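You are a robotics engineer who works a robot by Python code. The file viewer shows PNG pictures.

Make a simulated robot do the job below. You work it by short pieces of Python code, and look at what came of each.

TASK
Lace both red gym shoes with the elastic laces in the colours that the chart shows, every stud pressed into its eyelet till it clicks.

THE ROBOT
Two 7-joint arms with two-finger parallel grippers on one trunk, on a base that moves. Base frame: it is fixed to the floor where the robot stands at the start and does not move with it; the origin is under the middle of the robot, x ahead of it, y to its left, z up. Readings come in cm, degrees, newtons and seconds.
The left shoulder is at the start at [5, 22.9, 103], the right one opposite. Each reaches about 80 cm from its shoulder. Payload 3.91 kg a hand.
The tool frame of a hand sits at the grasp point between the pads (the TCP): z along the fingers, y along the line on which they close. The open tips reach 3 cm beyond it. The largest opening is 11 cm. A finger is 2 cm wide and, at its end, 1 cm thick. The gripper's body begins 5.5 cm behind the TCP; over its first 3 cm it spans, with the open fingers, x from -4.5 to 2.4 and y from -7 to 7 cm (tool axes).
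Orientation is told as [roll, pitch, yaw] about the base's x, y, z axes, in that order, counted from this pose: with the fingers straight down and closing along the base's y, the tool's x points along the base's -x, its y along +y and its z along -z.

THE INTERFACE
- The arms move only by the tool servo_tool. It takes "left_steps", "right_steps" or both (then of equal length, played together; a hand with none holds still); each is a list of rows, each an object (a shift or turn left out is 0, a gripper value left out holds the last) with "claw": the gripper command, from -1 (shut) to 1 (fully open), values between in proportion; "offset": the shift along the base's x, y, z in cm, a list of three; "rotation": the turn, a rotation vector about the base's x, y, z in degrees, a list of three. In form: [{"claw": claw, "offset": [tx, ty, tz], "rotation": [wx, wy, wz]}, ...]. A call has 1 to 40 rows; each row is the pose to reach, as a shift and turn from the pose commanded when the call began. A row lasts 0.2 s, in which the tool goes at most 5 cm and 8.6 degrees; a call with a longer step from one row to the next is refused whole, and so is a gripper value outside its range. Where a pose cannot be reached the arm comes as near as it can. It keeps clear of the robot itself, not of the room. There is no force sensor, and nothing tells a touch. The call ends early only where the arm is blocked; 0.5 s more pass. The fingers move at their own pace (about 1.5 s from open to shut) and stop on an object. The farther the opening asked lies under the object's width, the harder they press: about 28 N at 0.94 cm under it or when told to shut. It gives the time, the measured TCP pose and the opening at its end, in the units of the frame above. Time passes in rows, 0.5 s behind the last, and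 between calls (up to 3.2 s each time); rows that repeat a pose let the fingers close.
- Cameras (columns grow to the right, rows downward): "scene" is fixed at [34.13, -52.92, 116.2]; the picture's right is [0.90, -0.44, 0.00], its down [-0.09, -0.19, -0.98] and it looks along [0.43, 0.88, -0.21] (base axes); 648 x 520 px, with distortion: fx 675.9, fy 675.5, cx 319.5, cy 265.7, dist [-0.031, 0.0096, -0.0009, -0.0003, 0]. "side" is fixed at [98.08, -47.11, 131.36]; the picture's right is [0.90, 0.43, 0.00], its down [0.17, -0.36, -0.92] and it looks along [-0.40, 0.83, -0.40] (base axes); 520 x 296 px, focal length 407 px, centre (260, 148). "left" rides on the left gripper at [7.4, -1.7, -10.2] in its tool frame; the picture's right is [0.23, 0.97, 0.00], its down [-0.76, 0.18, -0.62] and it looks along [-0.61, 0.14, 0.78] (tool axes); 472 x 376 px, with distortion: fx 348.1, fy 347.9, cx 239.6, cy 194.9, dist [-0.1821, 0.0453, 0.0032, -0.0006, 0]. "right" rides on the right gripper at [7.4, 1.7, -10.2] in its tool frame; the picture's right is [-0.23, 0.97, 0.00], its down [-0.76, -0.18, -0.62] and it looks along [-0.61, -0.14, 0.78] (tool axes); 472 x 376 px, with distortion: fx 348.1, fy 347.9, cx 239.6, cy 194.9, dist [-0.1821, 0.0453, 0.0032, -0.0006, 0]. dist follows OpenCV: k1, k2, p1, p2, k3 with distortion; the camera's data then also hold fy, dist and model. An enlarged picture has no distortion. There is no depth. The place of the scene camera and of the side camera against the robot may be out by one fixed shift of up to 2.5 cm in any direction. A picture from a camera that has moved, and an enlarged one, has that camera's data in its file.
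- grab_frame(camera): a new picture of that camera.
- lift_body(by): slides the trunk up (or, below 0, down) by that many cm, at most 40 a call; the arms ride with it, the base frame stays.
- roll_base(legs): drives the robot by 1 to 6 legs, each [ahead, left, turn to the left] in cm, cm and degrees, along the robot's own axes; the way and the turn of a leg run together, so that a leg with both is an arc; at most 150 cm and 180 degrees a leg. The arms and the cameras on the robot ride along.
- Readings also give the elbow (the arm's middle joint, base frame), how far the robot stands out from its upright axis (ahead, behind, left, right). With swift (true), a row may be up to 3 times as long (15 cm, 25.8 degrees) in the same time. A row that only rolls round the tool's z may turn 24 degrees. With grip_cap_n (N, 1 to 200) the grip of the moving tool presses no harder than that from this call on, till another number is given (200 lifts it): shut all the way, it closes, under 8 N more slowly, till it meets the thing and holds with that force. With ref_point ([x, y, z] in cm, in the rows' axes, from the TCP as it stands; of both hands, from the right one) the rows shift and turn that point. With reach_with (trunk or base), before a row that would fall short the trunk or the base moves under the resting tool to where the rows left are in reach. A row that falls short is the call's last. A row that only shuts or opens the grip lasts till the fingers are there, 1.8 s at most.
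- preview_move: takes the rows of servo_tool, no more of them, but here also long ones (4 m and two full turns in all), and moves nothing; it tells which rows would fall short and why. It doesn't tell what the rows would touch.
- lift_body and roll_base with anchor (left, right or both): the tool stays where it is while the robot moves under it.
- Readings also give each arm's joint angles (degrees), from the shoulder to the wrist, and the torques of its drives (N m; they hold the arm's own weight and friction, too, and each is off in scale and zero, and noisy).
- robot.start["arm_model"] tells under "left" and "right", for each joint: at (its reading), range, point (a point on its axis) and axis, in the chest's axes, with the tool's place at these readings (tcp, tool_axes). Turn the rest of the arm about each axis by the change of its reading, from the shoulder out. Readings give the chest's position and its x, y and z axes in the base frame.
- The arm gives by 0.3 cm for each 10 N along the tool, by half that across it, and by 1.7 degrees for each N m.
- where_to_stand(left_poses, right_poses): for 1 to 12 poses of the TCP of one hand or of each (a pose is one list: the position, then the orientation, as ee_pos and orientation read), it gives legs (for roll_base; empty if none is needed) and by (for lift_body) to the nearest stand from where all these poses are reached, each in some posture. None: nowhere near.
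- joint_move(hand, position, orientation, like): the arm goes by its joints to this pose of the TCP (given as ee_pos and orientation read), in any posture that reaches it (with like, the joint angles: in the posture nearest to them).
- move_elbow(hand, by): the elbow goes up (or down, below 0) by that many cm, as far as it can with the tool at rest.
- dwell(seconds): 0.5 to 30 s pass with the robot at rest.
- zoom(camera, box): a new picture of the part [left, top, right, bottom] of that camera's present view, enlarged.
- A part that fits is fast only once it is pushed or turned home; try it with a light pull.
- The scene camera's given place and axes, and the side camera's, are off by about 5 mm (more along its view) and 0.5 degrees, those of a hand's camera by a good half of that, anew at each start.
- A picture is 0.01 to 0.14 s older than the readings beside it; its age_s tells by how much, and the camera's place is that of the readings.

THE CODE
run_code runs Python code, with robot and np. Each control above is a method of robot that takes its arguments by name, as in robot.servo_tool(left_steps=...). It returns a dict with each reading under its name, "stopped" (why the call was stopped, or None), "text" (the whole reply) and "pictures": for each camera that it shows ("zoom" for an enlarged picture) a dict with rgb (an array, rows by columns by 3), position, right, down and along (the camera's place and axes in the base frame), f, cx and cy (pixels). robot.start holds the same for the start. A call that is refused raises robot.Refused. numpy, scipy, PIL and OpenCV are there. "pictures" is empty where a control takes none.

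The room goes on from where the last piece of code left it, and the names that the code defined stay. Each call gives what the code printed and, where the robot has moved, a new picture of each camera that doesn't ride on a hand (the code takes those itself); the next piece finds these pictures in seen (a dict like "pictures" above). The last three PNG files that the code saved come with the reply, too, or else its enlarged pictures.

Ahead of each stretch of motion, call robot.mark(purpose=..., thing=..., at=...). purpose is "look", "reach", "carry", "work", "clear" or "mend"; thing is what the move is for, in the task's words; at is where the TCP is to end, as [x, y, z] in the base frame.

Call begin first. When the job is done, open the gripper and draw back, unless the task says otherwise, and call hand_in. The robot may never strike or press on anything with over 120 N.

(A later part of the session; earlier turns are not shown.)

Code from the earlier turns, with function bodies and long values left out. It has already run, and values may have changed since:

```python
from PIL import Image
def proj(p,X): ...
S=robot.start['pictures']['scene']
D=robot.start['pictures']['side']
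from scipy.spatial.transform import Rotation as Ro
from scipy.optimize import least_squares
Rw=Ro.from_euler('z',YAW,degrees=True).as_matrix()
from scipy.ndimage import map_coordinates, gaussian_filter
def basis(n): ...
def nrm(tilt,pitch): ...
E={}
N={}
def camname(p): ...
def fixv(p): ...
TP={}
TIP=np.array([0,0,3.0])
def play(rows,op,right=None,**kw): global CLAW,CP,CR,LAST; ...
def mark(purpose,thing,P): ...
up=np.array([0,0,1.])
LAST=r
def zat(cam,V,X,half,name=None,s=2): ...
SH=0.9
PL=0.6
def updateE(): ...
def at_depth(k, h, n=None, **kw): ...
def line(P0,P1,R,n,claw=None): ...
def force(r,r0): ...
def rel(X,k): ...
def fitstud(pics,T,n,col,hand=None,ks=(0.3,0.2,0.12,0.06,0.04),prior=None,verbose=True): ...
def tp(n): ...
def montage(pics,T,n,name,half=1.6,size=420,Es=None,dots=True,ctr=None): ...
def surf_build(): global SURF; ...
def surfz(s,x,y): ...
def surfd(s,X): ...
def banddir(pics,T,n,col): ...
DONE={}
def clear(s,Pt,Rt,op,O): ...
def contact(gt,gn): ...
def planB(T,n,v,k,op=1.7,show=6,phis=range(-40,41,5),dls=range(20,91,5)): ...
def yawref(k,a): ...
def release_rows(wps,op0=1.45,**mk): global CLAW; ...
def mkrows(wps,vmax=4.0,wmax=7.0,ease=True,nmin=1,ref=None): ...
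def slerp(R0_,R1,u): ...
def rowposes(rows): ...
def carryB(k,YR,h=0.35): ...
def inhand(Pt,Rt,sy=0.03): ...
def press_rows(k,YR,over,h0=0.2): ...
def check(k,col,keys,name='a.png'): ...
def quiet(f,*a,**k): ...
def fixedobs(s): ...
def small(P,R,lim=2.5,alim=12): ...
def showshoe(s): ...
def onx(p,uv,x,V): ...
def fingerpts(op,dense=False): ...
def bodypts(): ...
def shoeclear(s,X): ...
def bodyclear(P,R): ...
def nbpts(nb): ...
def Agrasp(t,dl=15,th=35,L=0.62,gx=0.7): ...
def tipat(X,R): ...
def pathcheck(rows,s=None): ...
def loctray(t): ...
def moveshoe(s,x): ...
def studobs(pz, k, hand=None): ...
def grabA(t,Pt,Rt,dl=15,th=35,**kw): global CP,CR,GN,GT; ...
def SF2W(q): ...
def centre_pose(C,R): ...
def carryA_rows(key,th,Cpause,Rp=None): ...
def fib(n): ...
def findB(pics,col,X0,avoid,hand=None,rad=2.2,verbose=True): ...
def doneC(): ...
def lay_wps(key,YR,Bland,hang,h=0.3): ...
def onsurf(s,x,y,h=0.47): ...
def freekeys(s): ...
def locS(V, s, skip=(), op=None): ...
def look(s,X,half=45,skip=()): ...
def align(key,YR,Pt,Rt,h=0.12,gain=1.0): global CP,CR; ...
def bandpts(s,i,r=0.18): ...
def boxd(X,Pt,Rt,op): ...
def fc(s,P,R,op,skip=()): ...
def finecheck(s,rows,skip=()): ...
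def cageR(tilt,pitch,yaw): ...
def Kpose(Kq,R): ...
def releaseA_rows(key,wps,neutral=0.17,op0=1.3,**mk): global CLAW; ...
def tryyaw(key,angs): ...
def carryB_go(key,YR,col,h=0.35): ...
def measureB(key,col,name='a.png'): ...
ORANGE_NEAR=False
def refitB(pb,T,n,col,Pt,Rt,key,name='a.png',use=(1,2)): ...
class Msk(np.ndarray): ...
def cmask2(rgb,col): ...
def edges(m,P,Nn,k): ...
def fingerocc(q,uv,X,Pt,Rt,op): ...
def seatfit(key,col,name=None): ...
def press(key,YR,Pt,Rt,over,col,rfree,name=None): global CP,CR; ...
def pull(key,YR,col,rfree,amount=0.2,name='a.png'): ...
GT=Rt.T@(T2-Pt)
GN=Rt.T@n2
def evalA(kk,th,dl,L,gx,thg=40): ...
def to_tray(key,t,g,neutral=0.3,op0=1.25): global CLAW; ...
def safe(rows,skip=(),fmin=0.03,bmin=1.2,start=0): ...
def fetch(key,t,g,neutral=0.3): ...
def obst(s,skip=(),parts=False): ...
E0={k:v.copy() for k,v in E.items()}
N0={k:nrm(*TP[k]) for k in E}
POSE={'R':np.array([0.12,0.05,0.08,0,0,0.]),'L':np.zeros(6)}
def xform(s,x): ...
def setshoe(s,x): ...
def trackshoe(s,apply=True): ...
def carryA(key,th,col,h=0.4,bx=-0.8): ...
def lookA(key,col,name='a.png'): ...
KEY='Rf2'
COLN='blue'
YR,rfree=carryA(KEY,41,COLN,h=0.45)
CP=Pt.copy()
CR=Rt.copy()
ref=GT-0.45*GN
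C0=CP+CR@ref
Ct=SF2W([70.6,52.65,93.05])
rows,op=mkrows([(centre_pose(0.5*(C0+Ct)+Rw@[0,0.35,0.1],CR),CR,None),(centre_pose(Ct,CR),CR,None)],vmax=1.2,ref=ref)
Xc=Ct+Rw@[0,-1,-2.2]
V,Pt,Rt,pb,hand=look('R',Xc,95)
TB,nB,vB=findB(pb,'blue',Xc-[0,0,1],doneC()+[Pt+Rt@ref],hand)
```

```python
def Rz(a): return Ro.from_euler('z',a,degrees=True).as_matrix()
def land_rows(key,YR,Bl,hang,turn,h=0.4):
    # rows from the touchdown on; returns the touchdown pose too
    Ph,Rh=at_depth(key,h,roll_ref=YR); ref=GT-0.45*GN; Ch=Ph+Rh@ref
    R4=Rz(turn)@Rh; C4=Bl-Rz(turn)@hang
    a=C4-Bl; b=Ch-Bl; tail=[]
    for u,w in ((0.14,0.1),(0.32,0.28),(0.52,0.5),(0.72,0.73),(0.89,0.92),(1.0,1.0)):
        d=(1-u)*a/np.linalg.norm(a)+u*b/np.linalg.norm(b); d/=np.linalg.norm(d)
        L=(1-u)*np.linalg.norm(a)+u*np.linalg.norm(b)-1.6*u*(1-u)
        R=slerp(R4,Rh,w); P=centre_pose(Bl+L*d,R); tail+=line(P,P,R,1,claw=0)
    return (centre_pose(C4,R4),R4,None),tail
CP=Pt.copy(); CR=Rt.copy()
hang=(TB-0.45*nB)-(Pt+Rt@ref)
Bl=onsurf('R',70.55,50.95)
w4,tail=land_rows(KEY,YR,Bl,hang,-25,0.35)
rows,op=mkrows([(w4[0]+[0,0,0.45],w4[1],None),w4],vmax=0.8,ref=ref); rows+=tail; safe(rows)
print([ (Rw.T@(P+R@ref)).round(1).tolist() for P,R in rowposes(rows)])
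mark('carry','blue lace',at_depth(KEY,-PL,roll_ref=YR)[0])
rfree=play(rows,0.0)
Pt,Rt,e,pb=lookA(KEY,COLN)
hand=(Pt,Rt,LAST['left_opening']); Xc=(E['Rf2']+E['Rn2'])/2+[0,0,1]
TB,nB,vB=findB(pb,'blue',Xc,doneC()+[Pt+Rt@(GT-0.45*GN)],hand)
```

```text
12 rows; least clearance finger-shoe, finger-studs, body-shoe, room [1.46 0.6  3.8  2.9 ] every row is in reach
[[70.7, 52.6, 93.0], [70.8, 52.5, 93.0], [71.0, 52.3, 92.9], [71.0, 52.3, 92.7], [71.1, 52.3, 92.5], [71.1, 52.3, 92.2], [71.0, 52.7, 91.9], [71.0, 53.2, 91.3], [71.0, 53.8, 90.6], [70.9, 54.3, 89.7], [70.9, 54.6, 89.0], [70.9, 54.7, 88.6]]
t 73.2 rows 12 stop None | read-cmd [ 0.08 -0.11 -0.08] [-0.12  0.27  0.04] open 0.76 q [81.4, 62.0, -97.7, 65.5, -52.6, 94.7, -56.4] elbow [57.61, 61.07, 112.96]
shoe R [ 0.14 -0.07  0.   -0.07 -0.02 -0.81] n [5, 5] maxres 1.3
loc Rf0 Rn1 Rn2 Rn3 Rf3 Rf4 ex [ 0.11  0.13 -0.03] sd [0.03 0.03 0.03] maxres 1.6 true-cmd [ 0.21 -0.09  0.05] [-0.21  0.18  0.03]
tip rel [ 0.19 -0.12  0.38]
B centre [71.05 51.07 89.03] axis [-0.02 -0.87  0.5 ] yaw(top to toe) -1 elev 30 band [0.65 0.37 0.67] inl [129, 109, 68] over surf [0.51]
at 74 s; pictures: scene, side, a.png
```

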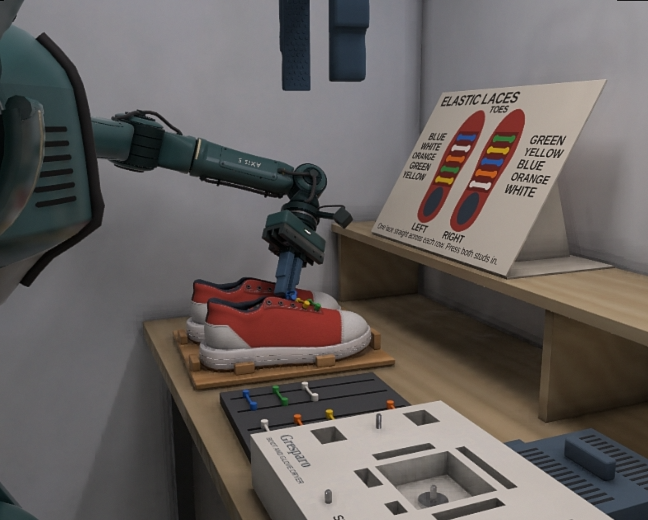

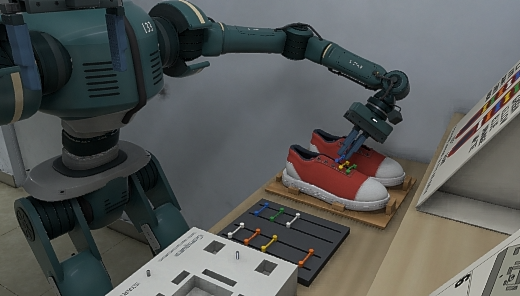

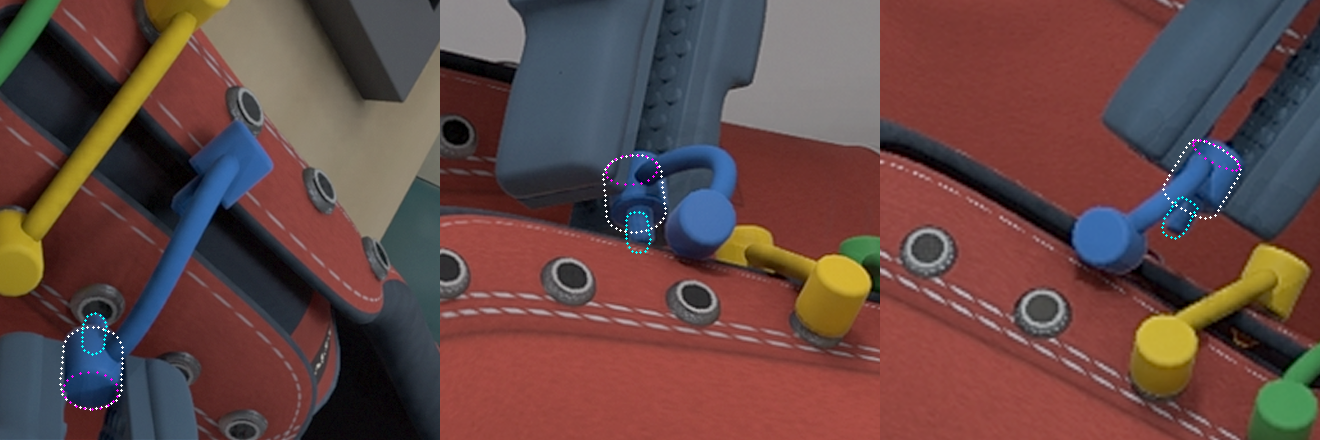

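```python
def insertA(key,YR,Pt,Rt,col,e):
    rfree=LAST
    if np.hypot(e[0],e[1])>0.09:
        rfree=align(key,YR,Pt,Rt,0.14)
        V,Pt,Rt,pb,hand=look(key[0],E[key]+N[key],45,(key,))
        e=rel(Pt+Rt@(GT-1.5*GN),key); print('tip rel',e)
        assert np.hypot(e[0],e[1])<0.13
    u,uh=press(key,YR,Pt,Rt,0.35,col,rfree)
    assert uh[2]<0.12
    u,uh=pull(key,YR,col,rfree,0.2,'b.png')
    return u,uh
def seeB(key,col,name='a.png'):
    s=key[0]; trackshoe(s); Xc=(E[s+'f'+key[2]]+E[s+'n'+key[2]])/2+[0,0,1]
    V,Pt,Rt,pb,hand=look(s,Xc,95,skip=(key,))
    T,n,v=findB(pb,col,Xc,doneC()+[E[key]+0.45*N[key]],hand)
    montage(pb,T,n,name,half=2.8,size=440,ctr=Xc)
    return T,n,v,pb
u,uh=insertA(KEY,YR,Pt,Rt,COLN,e)
TB,nB,vB,pb=seeB(KEY,COLN)
```

```text
t 74.3 rows 2 stop None | read-cmd [-0.17 -0.16 -0.08] [0.36 0.12 0.01] open 0.76 q [81.3, 62.6, -97.7, 66.9, -53.1, 93.9, -55.8] elbow [57.41, 61.57, 112.73]
loc Rf0 Rn1 Rn2 Rf3 Rf4 ex [ 0.08  0.01 -0.14] sd [0.03 0.03 0.03] maxres 1.5 true-cmd [-0.04  0.06 -0.04] [ 0.21 -0.21  0.11]
tip rel [-0.02  0.09  0.15]
t 76.0 rows 5 stop None | read-cmd [-0.08  0.11  0.14] [ 0.    0.15 -0.34] open 0.76 q [80.5, 62.1, -97.6, 67.5, -53.0, 93.1, -55.6] elbow [57.42, 61.19, 112.85]
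  press force [-0.13 -5.99 -4.61] -7.3
loc Rf0 Rn1 Rn2 Rn3 Rf3 Rf4 ex [-0.02  0.03  0.  ] sd [0.03 0.03 0.03] maxres 1.6 true-cmd [0.03 0.19 0.12] [-0.05  0.08 -0.25]
  underside: outline [ 0.   -0.02 -0.05] inl 32 by hand [-0.04  0.05 -0.12]
t 76.8 rows 2 stop None | read-cmd [-0.14 -0.22 -0.28] [ 0.21  0.37 -0.37] open 0.76 q [80.5, 62.2, -97.6, 67.4, -53.1, 93.3, -55.7] elbow [57.42, 61.19, 112.85]
  pull force [2.82 0.43 4.46] 3.9
scene [('Rn0', [-0.01, -0.05]), ('Rn1', [-0.02, -0.05]), ('Rn2', [-0.02, -0.05])]
side [('Rn0', [0.05, -0.06]), ('Rn1', [0.05, -0.05]), ('Rn2', [0.04, -0.05])]
loc Rf0 Rn1 Rn2 Rf3 Rf4 ex [ 0.1  -0.11 -0.22] sd [0.03 0.03 0.03] maxres 2.0 true-cmd [-0.1  -0.19 -0.23] [ 0.13  0.13 -0.31]
  underside: outline [0.   0.03 0.05] inl 28 by hand [-0.04  0.05 -0.11]
shoe R [ 0.16 -0.01  0.04 -0.1   0.06 -0.95] n [5, 5] maxres 1.3
loc Rf0 Rn1 Rn2 Rn3 Rf3 Rf4 ex [ 0.08 -0.04 -0.24] sd [0.03 0.03 0.03] maxres 1.6 true-cmd [-0.08 -0.12 -0.2 ] [ 0.11  0.13 -0.35]
B centre [71.06 51.03 89.04] axis [-0.11 -0.96  0.25] yaw(top to toe) -6 elev 15 band [0.64 0.13 0.76] inl [127, 116, 76] over surf [0.5]
at 77 s; pictures: scene, side, b.png, a.png
```

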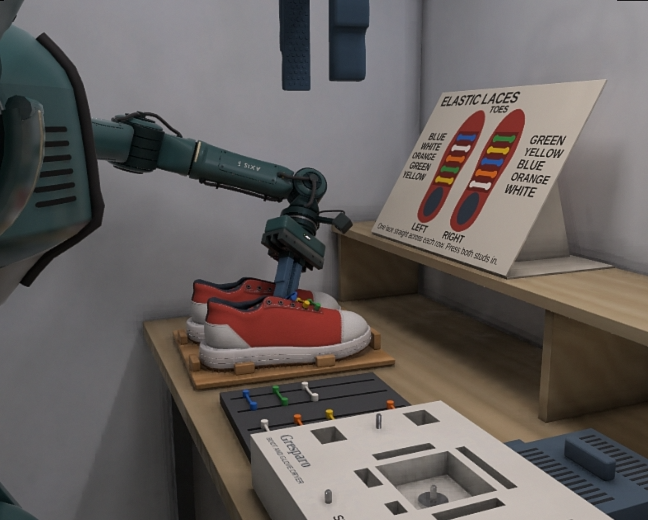

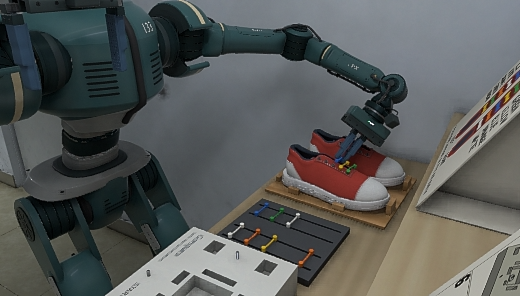

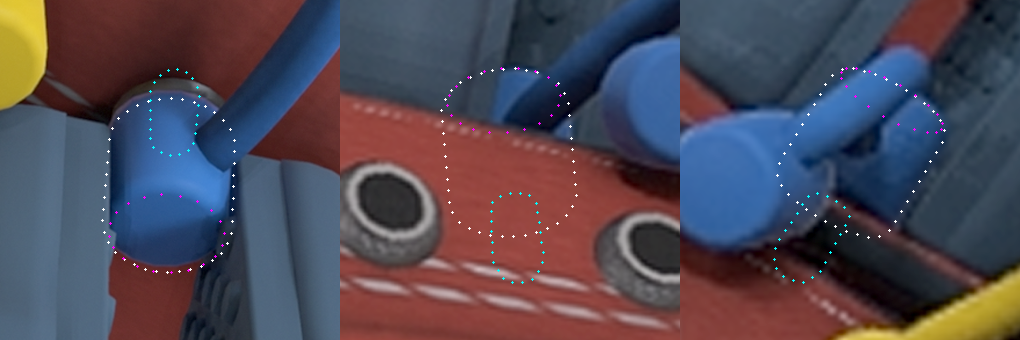

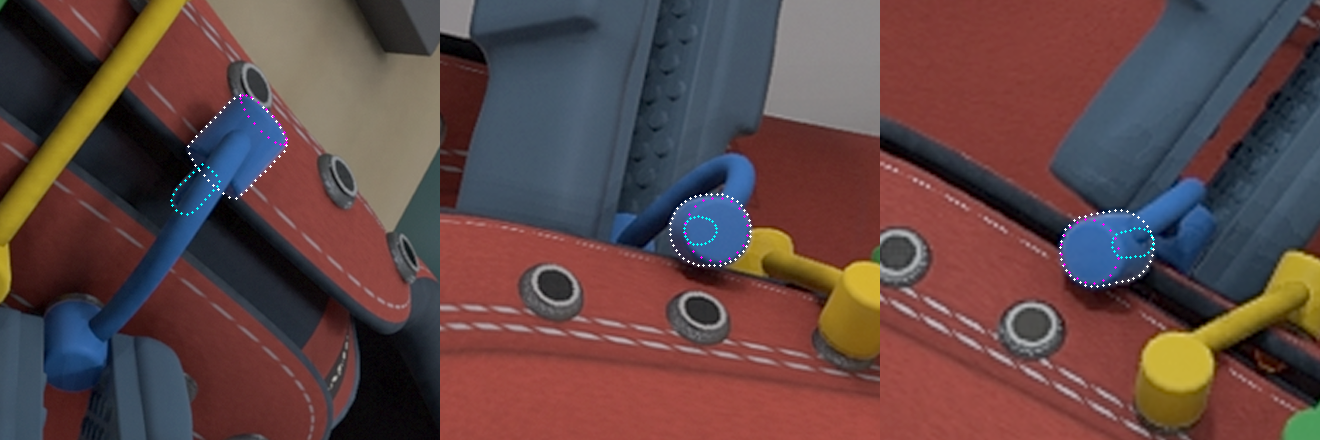

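```python
DONE[KEY]=COLN
def settleK(s,Kxy,R,op,marg,z0=91.5,skip=()):
    lo,hi=85.5,z0
    for _ in range(14):
        m=(lo+hi)/2; c=fc(s,Kpose([Kxy[0],Kxy[1],m],R),R,op,skip)
        if all(a>=b for a,b in zip(c,marg)): hi=m
        else: lo=m
    return hi
def sweep_plan(key,T,n,v,sgn=-1,yaw=None,shift=0.5,tilt2=None,pitch=None):
    s=key[0]; C=Rw.T@(T-0.45*n); m=Rw.T@n; vv=Rw.T@v; rx=(Rw.T@E[s+'n'+key[2]])[0]
    byaw=np.degrees(np.arctan2(m[0],-m[1])); elev=np.degrees(np.arcsin(m[2]))
    yaw=float(np.clip(byaw,-15,3) if sgn<0 else np.clip(byaw,-3,15)) if yaw is None else yaw
    xt=min(C[0],rx-shift) if sgn<0 else max(C[0],rx+shift)
    g=(surfz(s,np.array(xt-0.9),np.array(C[1]))-surfz(s,np.array(xt+0.9),np.array(C[1])))/1.8; pit=float(np.degrees(np.arctan(g)))-1 if pitch is None else pitch
    xmax=C[0]+max(0.55,1.2*vv[0]+0.25); xmin=C[0]+min(-0.55,1.2*vv[0]-0.25); op1=xmax-xmin+0.45; x1=(xmax+xmin)/2
    t2=float(np.clip(elev-22,-18,0)) if tilt2 is None else tilt2
    Ra=cageR(max(t2,0)+1,pit-4,yaw/2); Rm=cageR(max(t2,0)-1,pit-3,yaw); Rc=cageR(t2,pit,yaw)
    yK=C[1]+0.40; dx=-0.42*np.sin(np.radians(yaw)); out=[]
    for x,R,op,marg in ((x1,Ra,op1,(0.4,0.3,0.25,0.25)),(0.45*x1+0.55*xt,Rm,0.45*op1+0.55*1.25,(0.35,0.25,0.22,0.22)),(xt,Rc,1.25,(0.3,0.2,0.15,0.15))):
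        z=settleK(s,(x+dx,yK),R,op,marg,skip=()); zB=C[2]+g*(C[0]-x)-0.42*m[2]
        z=max(z,zB+0.03); out.append((Kpose([x+dx,yK,z],R),R,round(op,2))); print('  K',np.round([x+dx,yK,z],2),'over stud axis',round(z-zB,2),'op',round(op,2),fc(s,*out[-1]))
    print('  tilt',t2,'pitch',round(pit,1),'yaw',round(yaw,1))
    return out
def goB(key,col,W,neutral=0.2):
    w1=W[0]; Ra=w1[1]
    rows,op=releaseA_rows(key,[(w1[0]-2.5*Ra[:,2],slerp(CR,Ra,0.85),w1[2]),(w1[0]-1.0*Ra[:,2],Ra,w1[2])],neutral=neutral,vmax=2)
    safe(rows,(key,)); mark('reach',col+' lace: its second stud',W[-1][0]); play(rows,op)
def lookB(key,col,T,n,name='a.png',half=2.2):
    trackshoe(key[0]); V,Pt,Rt,pb,hand=look(key[0],T-0.45*n,65)
    T,n=fitstud(pb,T,n,col,hand=hand,verbose=False); v,_=banddir(pb,T,n,col); m=Rw.T@n
    print('B',Rw.T@(T-0.45*n),'yaw',round(np.degrees(np.arctan2(m[0],-m[1]))),'elev',round(np.degrees(np.arcsin(m[2]))),'band',Rw.T@v,'inl',fitstud.inl,'in tool',Rt.T@(T-Pt),Rt.T@n)
    montage(pb,T,n,name,half=half,size=400); return Pt,Rt,T,n,v,pb
W=sweep_plan(KEY,TB,nB,vB)
goB(KEY,COLN,W)
Pt,Rt,TB,nB,vB,pb=lookB(KEY,COLN,TB,nB)
```

```text
K [71.34 51.43 89.29] over stud axis 0.44 op 2.02 [0.63, 1.01, 0.25, 0.53]
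  K [70.69 51.43 89.17] over stud axis 0.1 op 1.6 [0.35, 0.64, 0.24, 0.43]
  K [70.15 51.43 89.28] over stud axis 0.03 op 1.25 [0.36, 0.46, 0.77, 1.05]
  tilt -7.260466140787992 pitch 17.2 yaw -6.3
13 rows; least clearance finger-shoe, finger-studs, body-shoe, room [0.3  0.24 3.2  6.6 ] every row is in reach
t 80.3 rows 13 stop None | read-cmd [-0.16 -0.22 -0.04] [ 0.31  0.1  -0.27] open 1.98 q [92.9, 57.8, -101.0, 91.8, -80.2, 91.8, -57.1] elbow [59.41, 59.74, 116.18]
shoe R [ 0.15 -0.05  0.   -0.08 -0.04 -0.96] n [5, 5] maxres 1.2
loc Rn0 Rn1 Rn2 Rf2 Rn3 Rn4 Rf4 ex [ 0.01 -0.02 -0.09] sd [0.03 0.03 0.04] maxres 2.5 true-cmd [-0.06 -0.14  0.08] [ 0.32  0.14 -0.21]
B [71.06 50.97 89.01] yaw -4 elev 14 band [0.65 0.14 0.74] inl 134 in tool [-0.22  0.15  4.32] [ 0.97  0.07 -0.21]
at 80 s; pictures: scene, side, a.png
```

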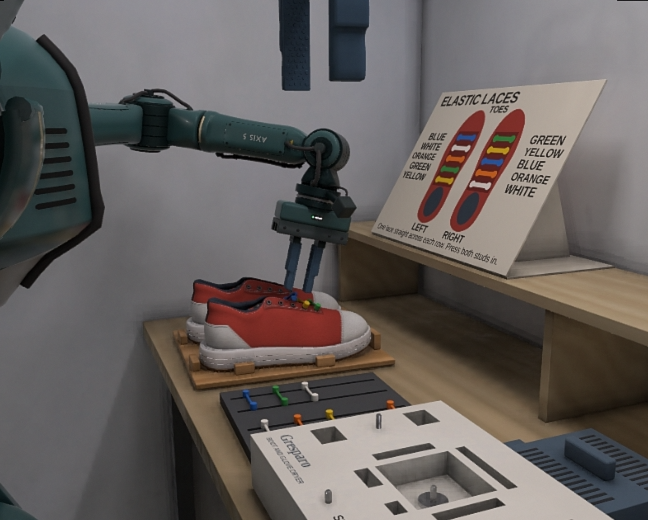

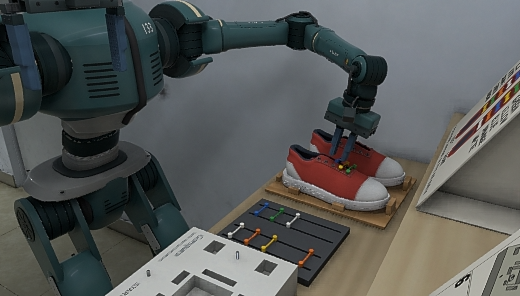

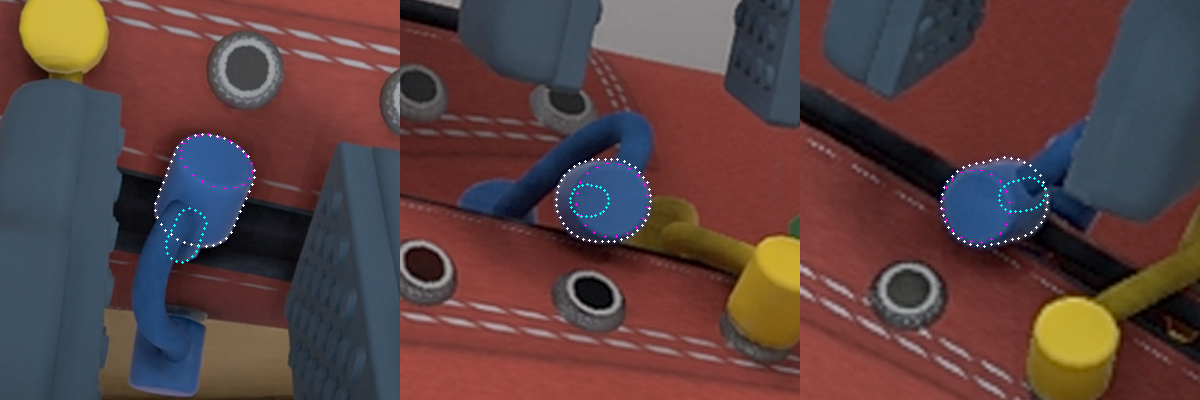

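```python
def sweep(key,col,W,Pt,Rt,T,n):
    global CP,CR
    CP=Pt.copy(); CR=Rt.copy(); small(W[0][0],W[0][1],2.5,15)
    rows,op=mkrows(W,vmax=0.45,wmax=5); o=np.array([fc(key[0],P,R,(r_['claw']+1)*5.5) for (P,R),r_ in zip(rowposes(rows),rows)]); print(len(rows),'rows, least',o.min(0)); assert o.min()>0.05
    play(rows,op); P,R=CP,CR
    # expected place: against the pushing pad
    gt=R.T@(T-P); gn=R.T@n; gn[1]=0; gn/=np.linalg.norm(gn); C=T-0.45*n; y=(R.T@(C-P))[1]; C=C+R[:,1]*(np.clip(y,-0.17,0.17)-y)
    return lookB(key,col,C+0.45*R@gn,R@gn,half=1.6)
W=sweep_plan(KEY,TB,nB,vB,shift=0.4,tilt2=-11)
Pt,Rt,TB,nB,vB,pb=sweep(KEY,COLN,W,Pt,Rt,TB,nB)
```

```text
K [71.33 51.37 89.26] over stud axis 0.43 op 2.03 [0.63, 1.01, 0.25, 0.53]
  K [70.72 51.37 89.23] over stud axis 0.2 op 1.6 [0.45, 0.74, 0.22, 0.49]
  K [70.23 51.37 89.21] over stud axis 0.03 op 1.25 [0.34, 0.37, 0.59, 0.95]
  tilt -11 pitch 17.1 yaw -4.2
7 rows, least [0.34 0.37 0.13 0.41]
t 82.1 rows 7 stop None | read-cmd [0.11 0.01 0.01] [-0.46 -0.06 -0.02] open 1.31 q [92.6, 52.7, -104.3, 92.9, -85.6, 97.4, -53.3] elbow [61.33, 57.51, 115.99]
shoe R [ 0.14 -0.05  0.   -0.07 -0.04 -0.93] n [5, 4] maxres 1.9
loc Rn0 Rn3 Rf3 Rn4 Rf4 ex [ 0.01 -0.03 -0.16] sd [0.03 0.03 0.04] maxres 2.5 true-cmd [0.13 0.09 0.04] [-0.43 -0.05  0.04]
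B [70.55 50.55 89.23] yaw -16 elev 15 band [-0.81  0.08 -0.59] inl 67 in tool [ 0.27 -0.15  2.64] [ 0.91  0.27 -0.33]
at 82 s; pictures: scene, side, a.png
```

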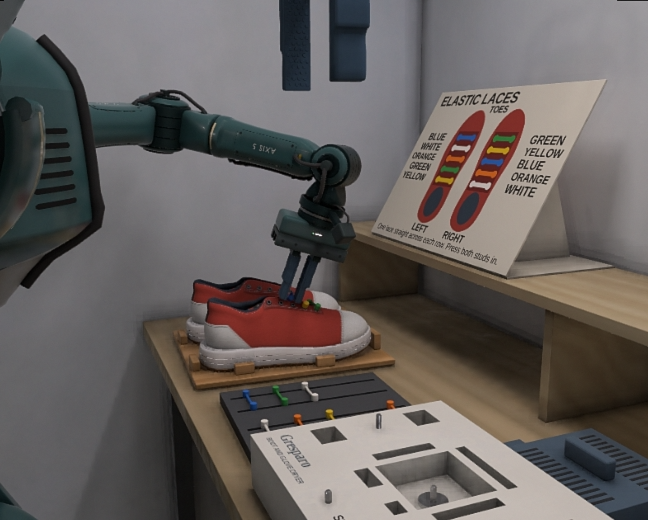

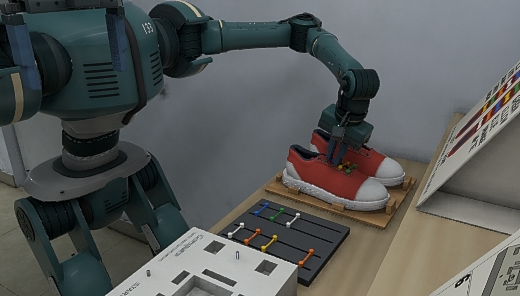

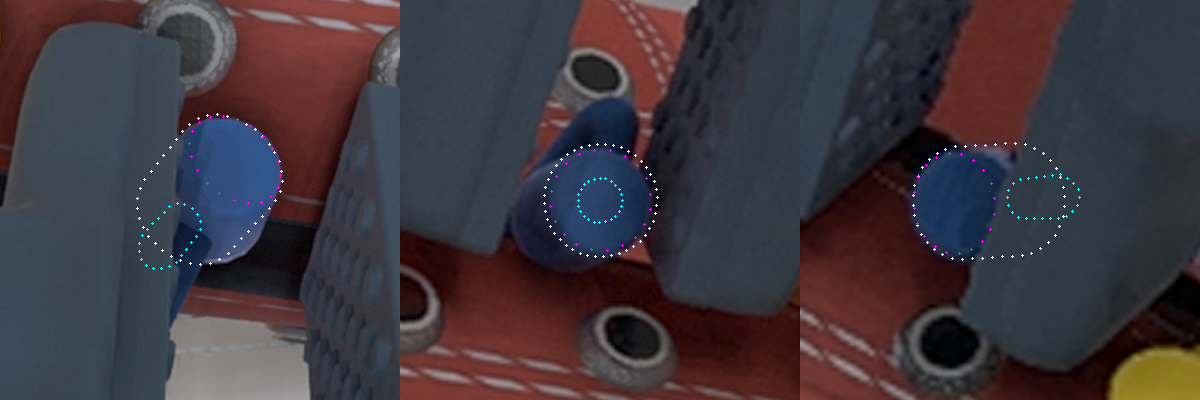

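```python
def _cm(rgb,col):
    a=gaussian_filter(rgb.astype(float),(0.7,0.7,0)); r,g,b=a[...,0],a[...,1],a[...,2]; s=r+g+b+10; gr=g/(r+2)
    if col=='green': m=np.minimum(np.minimum((g-b)/s-0.03,((g-r)/s+0.11)*0.8)/0.12,np.where((g-b)/s>0.22,(gr-0.95)/0.2,1))
    elif col=='blue': m=np.minimum(((b-g)/s-0.09)/0.08,(b-15)/20)
    elif col=='yellow': m=np.minimum(np.minimum(((g-b)/s-0.1)/0.12,(gr-(0.5 if ORANGE_NEAR else 0.3))/0.15),(1.15-gr)/0.15)
    elif col=='orange': m=np.minimum(np.minimum(((g-b)/s-0.05)/0.08,((r-g)/s-0.13)/0.1),(0.72-gr)/0.12)
    else: m=np.minimum((a.min(2)-65)/35,(0.12-(a.max(2)-a.min(2))/s)/0.06)
    return np.clip(m,0,1)
def multifit(pb,T,n,col,hand,prior=None,name='a.png',half=1.5,spread=0.25):
    a_,b_,_=basis(n); res=[]
    for da,db in ((0,0),(1,0),(-1,0),(0,1),(0,-1)):
        n1=n+spread*(da*a_+db*b_); n1/=np.linalg.norm(n1)
        T1,n1=fitstud(pb,T,n1,col,hand=hand,prior=prior,verbose=False,ks=(0.2,0.12,0.06,0.04)); res.append((fitstud.inl,T1,n1))
    res.sort(key=lambda r:-r[0]); _,T,n=res[0]; m=Rw.T@n; Pt,Rt=hand[:2]
    print('B',Rw.T@(T-0.45*n),'yaw',round(np.degrees(np.arctan2(m[0],-m[1]))),'elev',round(np.degrees(np.arcsin(m[2]))),'inl',[r[0] for r in res],'in tool',Rt.T@(T-Pt),Rt.T@n)
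    if name: montage(pb,T,n,name,half=half,size=400)
    return T,n
hand=(Pt,Rt,LAST['left_opening'])
TB,nB=multifit(pb,TB,nB,'blue',hand)
```

```text
B [70.47 50.63 89.19] yaw -1 elev 14 inl [70, 70, 69, 69, 68] in tool [ 0.21 -0.19  2.68] [ 0.91  0.02 -0.4 ]
at 82 s; pictures: a.png
```

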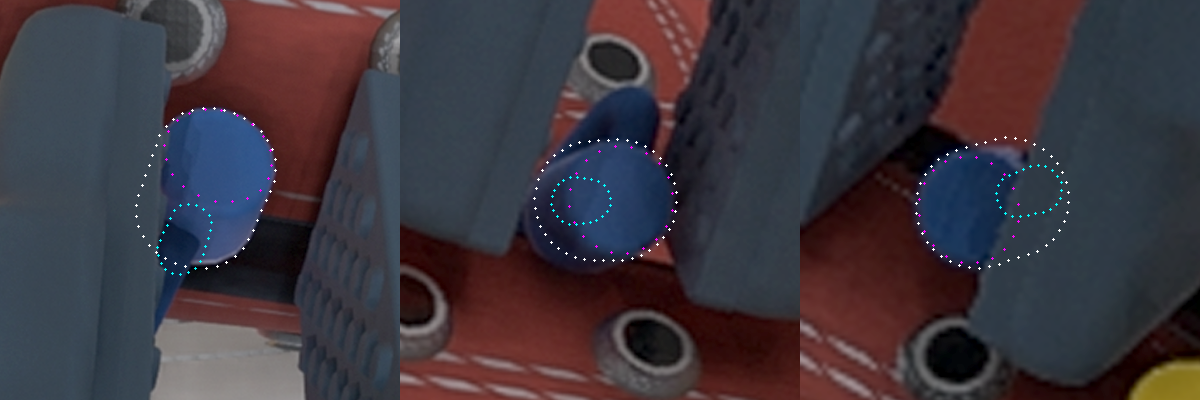

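```python
n1=nB+0.2*up; n1/=np.linalg.norm(n1)
T1,n1=multifit(pb[1:],TB,n1,'blue',hand,name=None)
T1,n1=fitstud(pb,T1,n1,'blue',hand=hand,ks=(0.06,0.04)); montage(pb,T1,n1,'a.png',half=1.2,size=400); print(Rt.T@(T1-Pt),Rt.T@n1)
```

```text
B [70.4  50.67 89.17] yaw 10 elev 18 inl [48, 48, 48, 48, 47] in tool [ 0.16 -0.19  2.68] [ 0.85 -0.13 -0.51]
fit T [76.29 40.89 89.3 ] n [-0.03 -0.93  0.37] tilt/pitch [-67.7  13.6] edges [(34, 0), (16, 0), (29, 0)] inliers 79
[ 0.16 -0.19  2.69] [ 0.84 -0.04 -0.54]
at 82 s; pictures: a.png
```

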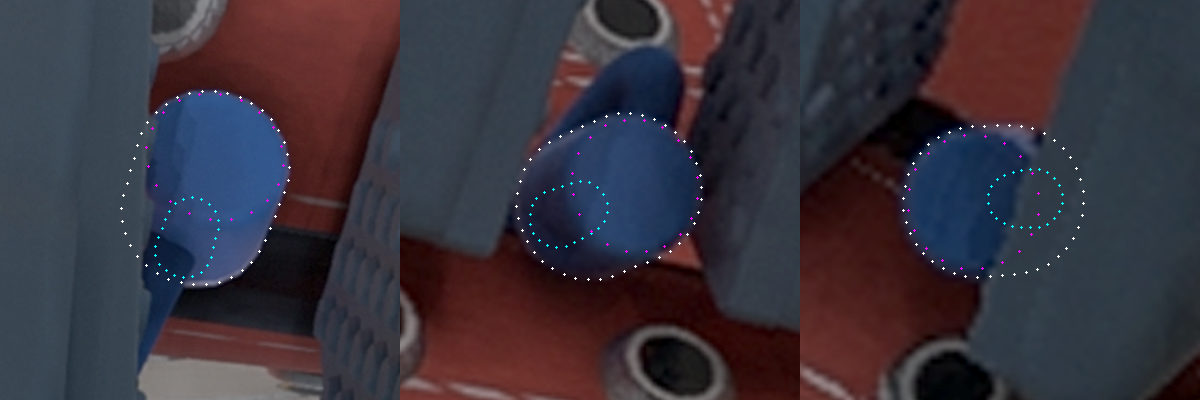

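```python
def final_grip(key,T,n,Pt,Rt,dl=None,uK=0.06,vK=0.03,ybias=-0.08):
    gn=Rt.T@n; gt=Rt.T@(T-Pt); gn2=gn*[1,0,1]; gn2/=np.linalg.norm(gn2); d0=np.degrees(np.arctan2(gn2[0],-gn2[2]))
    dl=d0 if dl is None else dl
    R=Rt@Ro.from_euler('y',dl-d0,degrees=True).as_matrix()
    g=R.T@(Rt@gn2); assert abs(np.degrees(np.arctan2(g[0],-g[2]))-dl)<0.1,(g,dl)
    v=np.array([g[2],0,-g[0]]); U=T-SH*(Rt@gn2); K=U+R@(uK*g+vK*v); K=K+R[:,1]*((Pt-K)@R[:,1]+ybias)
    P=K-R@[-1,0,3]; gt=R.T@(T-P); gt[1]=0
    print('delta',round(d0),'->',round(dl),'shift',Rt.T@(P+R@TIP-Pt-Rt@TIP),'contact',round(contact(gt,g),2),'clear',fc(key[0],P,R,LAST['left_opening']))
    return P,R,gt,g
TB,nB=T1,n1; KEY='Rn2'
for dl in (57,66,72):
    P,R,GT,GN=final_grip(KEY,TB,nB,Pt,Rt,dl); tryyaw(KEY,(20,27))
```

```text
delta 57 -> 57 shift [ 0.44 -0.08  0.12] contact 0.72 clear [0.27, 0.31, 0.37, 0.72]
20 [0.26, 0.48, 0.24, 0.63] 0.07 {'R': 4.7, 'L': 11.4, 'Rbox': 3.8, 'Lbox': 10.9, 'wall': 23.5, 'shelf': 16.3, 'dryer': 99.0} [ 17.8 -10. ]
27 [0.26, 0.56, 0.29, 0.68] 0.2 {'R': 4.0, 'L': 11.0, 'Rbox': 3.6, 'Lbox': 10.5, 'wall': 24.4, 'shelf': 17.2, 'dryer': 99.0} [ 15.1 -15.5]
delta 57 -> 66 shift [ 0.43 -0.08 -0.04] contact 0.7 clear [0.27, 0.47, 0.42, 0.74]
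20 [0.26, 0.4, 0.34, 0.68] 0.2 {'R': 3.8, 'L': 10.3, 'Rbox': 3.4, 'Lbox': 9.1, 'wall': 20.2, 'shelf': 16.8, 'dryer': 99.0} [ 26.  -14.1]
27 [0.26, 0.45, 0.44, 0.75] 0.35 {'R': 3.6, 'L': 10.5, 'Rbox': 2.6, 'Lbox': 9.5, 'wall': 21.2, 'shelf': 17.8, 'dryer': 99.0} [ 22.9 -20.3]
delta 57 -> 72 shift [ 0.41 -0.08 -0.14] contact 0.66 clear [0.27, 0.56, 0.5, 0.74]
20 [0.26, 0.33, 0.42, 0.71] 0.29 {'R': 3.3, 'L': 8.8, 'Rbox': 3.4, 'Lbox': 7.9, 'wall': 18.2, 'shelf': 17.1, 'dryer': 99.0} [ 31.3 -17.2]
27 [0.26, 0.37, 0.53, 0.78] 0.45 {'R': 3.1, 'L': 9.5, 'Rbox': 1.9, 'Lbox': 8.3, 'wall': 19.2, 'shelf': 18.2, 'dryer': 99.0} [ 28.  -23.8]
at 82 s; pictures: none, as the robot has not moved
```

```python
def gripB(key,T,n,Pt,Rt,dl,**kw):
    global CP,CR,GT,GN
    P,R,GT,GN=final_grip(key,T,n,Pt,Rt,dl,**kw); CP=Pt.copy(); CR=Rt.copy(); small(P,R,1.6,20)
    rows,op=mkrows([(P,R,None)],vmax=0.35,wmax=5,ease=False); rows+=[dict(rows[-1]),dict(rows[-1],claw=-1.0)]
    r=play(rows,0.0); assert 0.6<r['left_opening']<0.9
def measureB(key,col,name='a.png'):
    trackshoe(key[0])
    V,Pt,Rt,pb,hand=look(key[0],E[key]+1.2*N[key],45,(key,))
    n0=Rt@GN; pr=lambda T,n:np.r_[inhand(Pt,Rt,0.06)(T,n),(n-n0)/0.25]
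    best=None
    for d,da in ((0,0),(0.15,0),(-0.15,0),(0,0.2),(0,-0.2)):
        vv=np.cross(Rt[:,1],n0); n1=n0+da*vv; n1/=np.linalg.norm(n1)
        T,n=fitstud(pb[1:],Pt+Rt@(GT-0.45*GN)+0.45*n1+d*vv,n1,col,hand=hand,prior=pr,verbose=False)
        T,n=fitstud(pb,T,n,col,hand=hand,prior=pr,ks=(0.08,0.05,0.04),verbose=False)
        if best is None or fitstud.inl>best[0]: best=(fitstud.inl,T,n)
    inl,T,n=best; e=rel(T-1.5*n,key)
    print('inl',inl,'in tool',Rt.T@(T-Pt),Rt.T@n,'was',GT,GN,'tip rel',e,'axis',tp(n),'eyelet',tp(N[key]))
    montage(pb,T,n,name,half=1.3,size=400)
    return Pt,Rt,T,n,pb,e
gripB(KEY,TB,nB,Pt,Rt,66,vK=-0.02)
YR=yawref(KEY,21)
rfree=carryB_go(KEY,YR,COLN)
Pt,Rt,T_,n_,pb,e=measureB(KEY,COLN)
```

```text
delta 57 -> 66 shift [ 0.46 -0.08  0.01] contact 0.76 clear [0.23, 0.42, 0.41, 0.71]
t 83.4 rows 4 stop None | read-cmd [-0.26  0.04 -0.14] [0.22 0.06 0.03] open 0.72 q [90.9, 55.8, -101.6, 91.2, -80.4, 94.3, -56.7] elbow [60.15, 58.69, 115.56]
min finger/pin surf/pin obst [0.64 0.5  0.34] max band 5.19 {'R': 4.3, 'L': 11.3, 'Rbox': 3.4, 'Lbox': 10.3, 'wall': 20.9, 'shelf': 16.8, 'dryer': 99.0}
t 85.7 rows 9 stop None | read-cmd [-0.17 -0.02 -0.14] [-0.22  0.29 -0.1 ] open 0.72 q [83.0, 81.2, -95.4, 110.9, -78.3, 53.9, -40.5] elbow [48.86, 66.55, 114.75]
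shoe R [ 0.09 -0.22  0.06 -0.09 -0.1  -0.67] n [5, 3] maxres 1.7
loc Rn4 Rf4 ex [ 0.02  0.01 -0.09] sd [0.04 0.04 0.09] maxres 0.8 true-cmd [-0.11  0.09 -0.11] [-0.23  0.24 -0.03]
inl 57 in tool [-0.06  0.    2.55] [ 0.94 -0.   -0.35] was [-0.24  0.    2.64] [ 0.91 -0.   -0.41] tip rel [-0.08  0.21  0.26] axis [-36.9  17.5] eyelet [-34.   14.9]
at 86 s; pictures: scene, side, a.png
```

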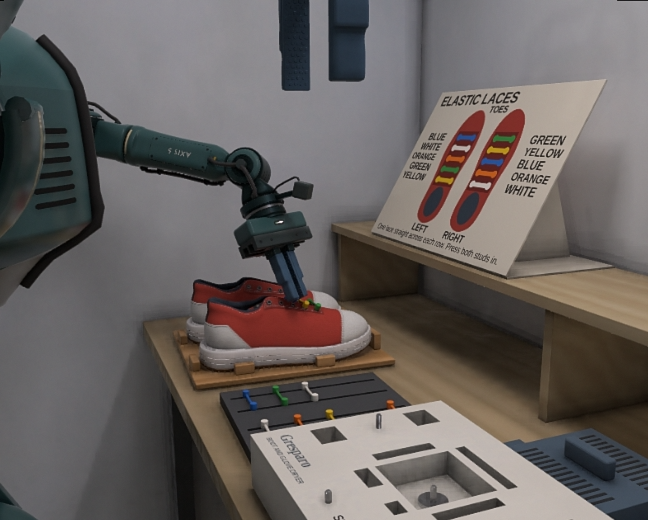

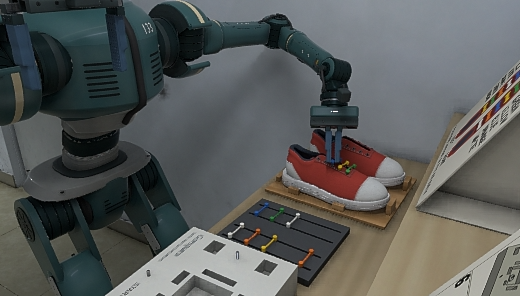

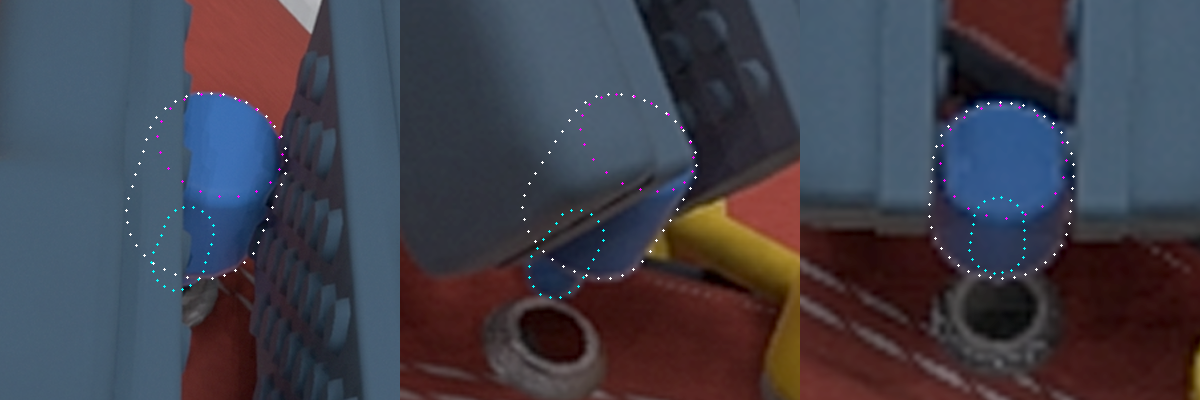

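```python
def entry_axis(key,off):
    a,b,n=basis(N[key]); sg=1 if key[1]=='n' else -1
    return np.cos(np.radians(off))*n+sg*np.sin(np.radians(off))*a
def bandlen(key,P,R):
    other=key[0]+('f' if key[1]=='n' else 'n')+key[2]; return float(np.linalg.norm(P+R@(GT-0.45*GN)-E[other]-0.45*N[other]))
def alignB(key,YR,Pt,Rt,T,n,off,h=0.13):
    global CP,CR,GT,GN
    GT=Rt.T@(T-Pt); GN=Rt.T@n; CP=Pt.copy(); CR=Rt.copy()
    P0,R0_=at_depth(key,h,n=entry_axis(key,off),roll_ref=YR); small(P0,R0_,2.0,25)
    print('band',round(bandlen(key,CP,CR),2),'->',round(bandlen(key,P0,R0_),2),fc(key[0],P0,R0_,0.74,(key,)),bodyclear(P0,R0_))
    rows,op=mkrows([(P0,R0_,None)],ref=GT-1.5*GN,vmax=0.3,wmax=5,ease=False)
    return play(rows,0.0)
setshoe('R',[0.12,-0.08,0.01,-0.07,-0.04,-0.8])
rfree=alignB(KEY,YR,Pt,Rt,T_,n_,12,h=0.15)
Pt,Rt,T_,n_,pb,e=measureB(KEY,COLN)
```

```text
band 5.2 -> 4.89 [0.79, 0.82, 0.52, 0.75] {'R': 3.2, 'L': 6.3, 'Rbox': 3.5, 'Lbox': 6.3, 'wall': 15.5, 'shelf': 17.0, 'dryer': 99.0}
t 86.8 rows 4 stop None | read-cmd [ 0.05 -0.01  0.  ] [ 0.48 -0.16  0.  ] open 0.72 q [76.7, 84.7, -94.9, 104.9, -54.1, 46.2, -65.3] elbow [47.14, 67.35, 114.13]
shoe R [ 0.13 -0.06  0.   -0.07 -0.03 -0.93] n [4, 4] maxres 1.5
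loc Rn4 Rf4 ex [ 0.01  0.01 -0.08] sd [0.04 0.03 0.09] maxres 0.4 true-cmd [-0.02  0.07  0.08] [ 0.47 -0.24  0.07]
inl 66 in tool [-0.12  0.    2.66] [ 0.94  0.   -0.34] was [-0.06  0.    2.55] [ 0.94 -0.   -0.35] tip rel [0.02 0.02 0.09] axis [-23.3  11.2] eyelet [-34.1  14.8]
at 87 s; pictures: scene, side, a.png
```

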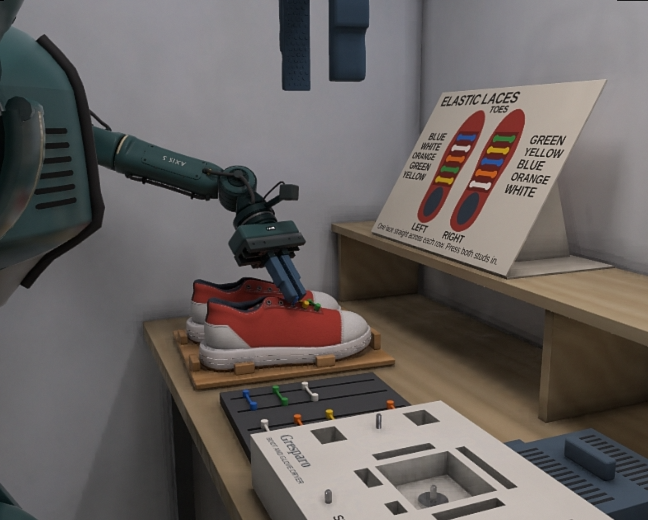

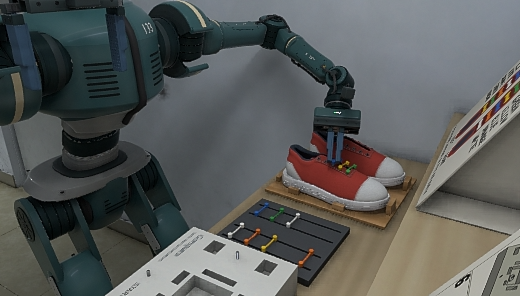

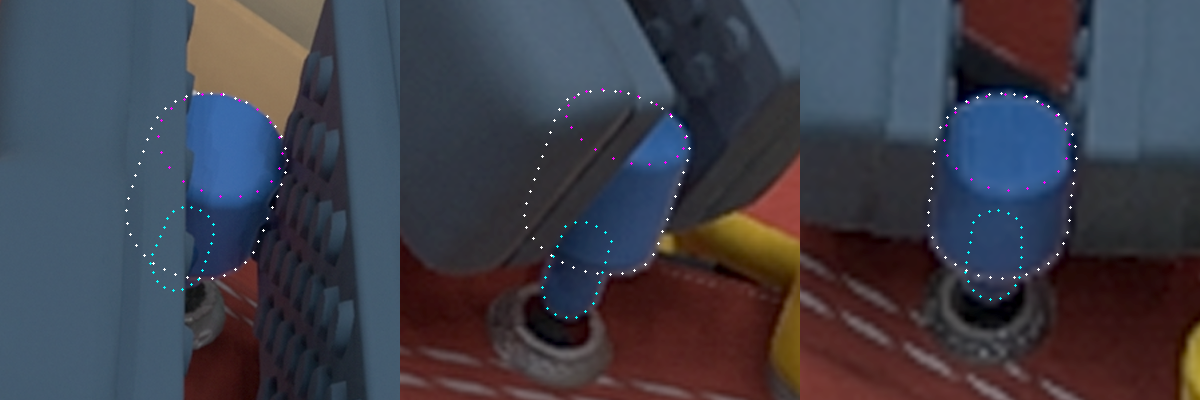

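```python
def pressB(key,YR,Pt,Rt,T,n,col,rfree,over=0.3):
    global CP,CR,GT,GN
    GT=Rt.T@(T-Pt); GN=Rt.T@n; CP=Pt.copy(); CR=Rt.copy()
    a,b,nn=basis(N[key]); off=np.degrees(np.arctan2((n@a)*(1 if key[1]=='n' else -1),n@nn)); e=rel(T-1.5*n,key)
    steps=[(min(e[2],0.06),1)] if np.hypot(e[0],e[1])>0.05 or e[2]>0.2 else []
    steps+=[(-0.12,0.95),(-0.27,0.55),(-0.45,0.15),(-0.68,0),(-PL-over,0)]; rows=[]
    for h,w in steps:
        P,R=at_depth(key,h,n=entry_axis(key,off*w),roll_ref=YR); rows+=line(P,P,R,1)
    small(P,R,2.5,25); print('  off',round(off,1),'end clear',fc(key[0],*at_depth(key,-PL,roll_ref=YR),0.74,(key,)))
    mark('work',col+' lace: press its second stud into the eyelet',P)
    r=play(rows,0.0); F=force(r,rfree); print('  press force',F,round(F@N[key],1))
    trackshoe(key[0]); return seatfit(key,col,'b.png')
def pullB(key,YR,col,rfree,amount=0.3):
    Pp,Rp=at_depth(key,-PL+amount,roll_ref=YR); small(Pp,Rp,0.9,1); x0=POSE[key[0]].copy()
    mark('work',col+' lace: light pull on its second stud',Pp)
    r=play(line(CP,Pp,Rp,2),0.0); F=force(r,rfree); print('  pull force',F,round(F@N[key],1))
    e0=E[key].copy(); trackshoe(key[0]); print('  eyelet came along by',round((E[key]-e0)@N[key],2))
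    return seatfit(key,col,'a.png')
u,uh=pressB(KEY,YR,Pt,Rt,T_,n_,COLN,rfree)
if u[2]<0.1: u,uh=pullB(KEY,YR,COLN,rfree)
```

```text
off 11.2 end clear [0.15, 0.29, 0.34, 0.66]
t 88.3 rows 5 stop None | read-cmd [-0.02 -0.31  0.1 ] [-0.28 -0.11 -0.32] open 0.72 q [79.5, 83.2, -94.7, 109.7, -73.4, 49.3, -47.6] elbow [48.01, 66.7, 114.42]
  press force [ 1.87  1.18 -6.73] -5.8
shoe R [ 0.13 -0.06  0.   -0.06 -0.04 -0.97] n [4, 3] maxres 1.4
loc Rf3 Rn4 Rf4 ex [-0.02 -0.02 -0.19] sd [0.04 0.03 0.09] maxres 0.8 true-cmd [ 0.06 -0.16  0.29] [-0.26 -0.25 -0.23]
  underside: outline [0.01 0.   0.05] inl 54 by hand [0.02 0.03 0.05]
t 89.1 rows 2 stop None | read-cmd [-0.15 -0.22 -0.2 ] [ 0.01  0.34 -0.12] open 0.72 q [79.7, 82.9, -94.5, 109.9, -74.0, 49.9, -46.5] elbow [48.25, 66.94, 114.49]
  pull force [ 3.86 -1.36  1.43] 2.5
shoe R [ 0.03 -0.23  0.06 -0.08 -0.05 -0.23] n [4, 3] maxres 1.8
  eyelet came along by 0.14
loc Rf3 Rn4 Rf4 ex [-0.01 -0.02 -0.  ] sd [0.04 0.03 0.07] maxres 0.4 true-cmd [-0.07 -0.02 -0.09] [-0.05  0.35 -0.15]
  underside: outline [0.02 0.02 0.08] inl 55 by hand [0.01 0.04 0.09]
at 89 s; pictures: scene, side, b.png, a.png
```

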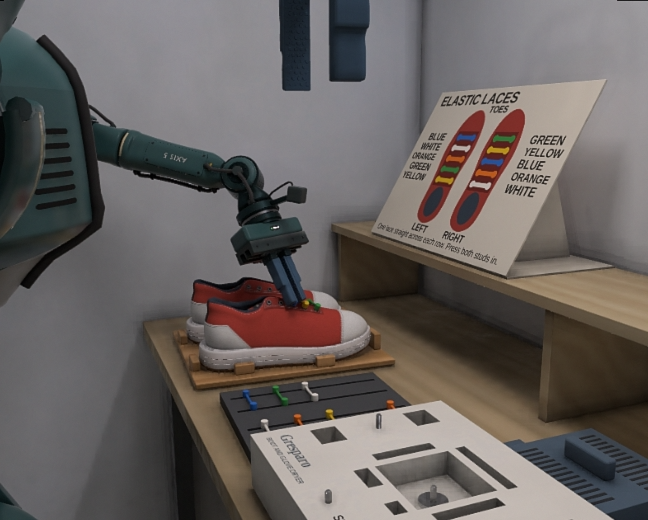

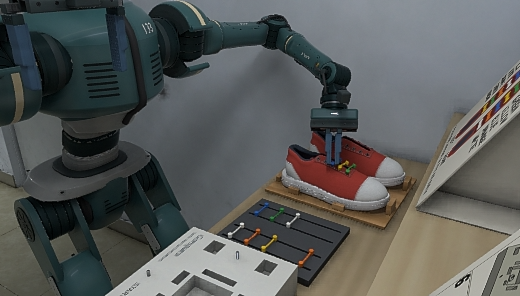

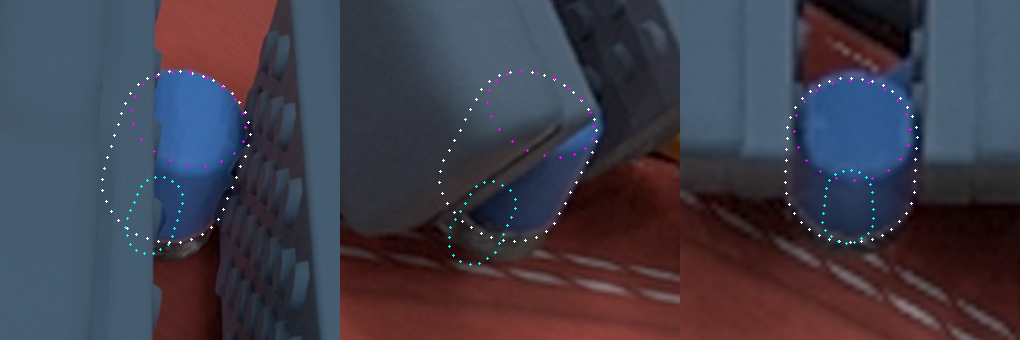

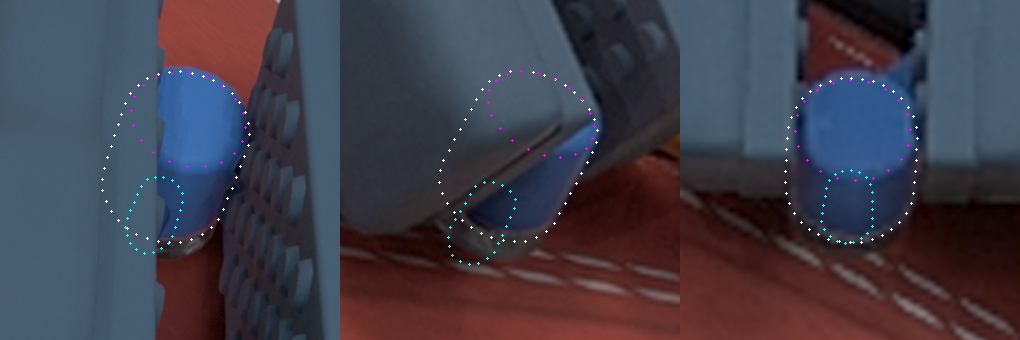

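```python
def heights(keys,name='a.png',hand=None):
    ims=[]
    for k_ in keys:
        pb_=[zat('scene',S,[E[k_]],54),zat('side',D,[E[k_]],44)]
        T,n=fitstud(pb_,E[k_]+SH*N[k_],N[k_],DONE[k_],ks=(0.15,0.08,0.05,0.04),verbose=False,hand=hand,prior=lambda T,n:(n-N[k_])/0.1)
        print(k_,DONE[k_],'underside',rel(T-SH*n,k_),'axis',tp(n),tp(N[k_]),'inl',fitstud.inl)
        if name: montage(pb_,E[k_]+SH*N[k_],N[k_],'t.png',half=1.0,size=300); ims.append(np.array(Image.open('t.png')))
    if name: Image.fromarray(np.vstack([np.hstack(ims[i:i+2]+[np.zeros_like(ims[0])]*(2-len(ims[i:i+2]))) for i in range(0,len(ims),2)])).save(name); os.remove('t.png')
import os
heights(['Rn4','Rn3','Rf4','Rf3'])
```

```text
Rn4 green underside [ 0.01  0.03 -0.03] axis [-25.9  16.8] [-23.7  17.5] inl 98
Rn3 yellow underside [-0.01  0.04  0.01] axis [-29.1  11.6] [-28.3  16.3] inl 100
Rf4 green underside [-0.01  0.01  0.05] axis [30.5 13.7] [33.  14.6] inl 73
Rf3 yellow underside [-0.76  2.85  0.67] axis [31.2 10.7] [41.  11.5] inl 50
at 89 s; pictures: a.png
```

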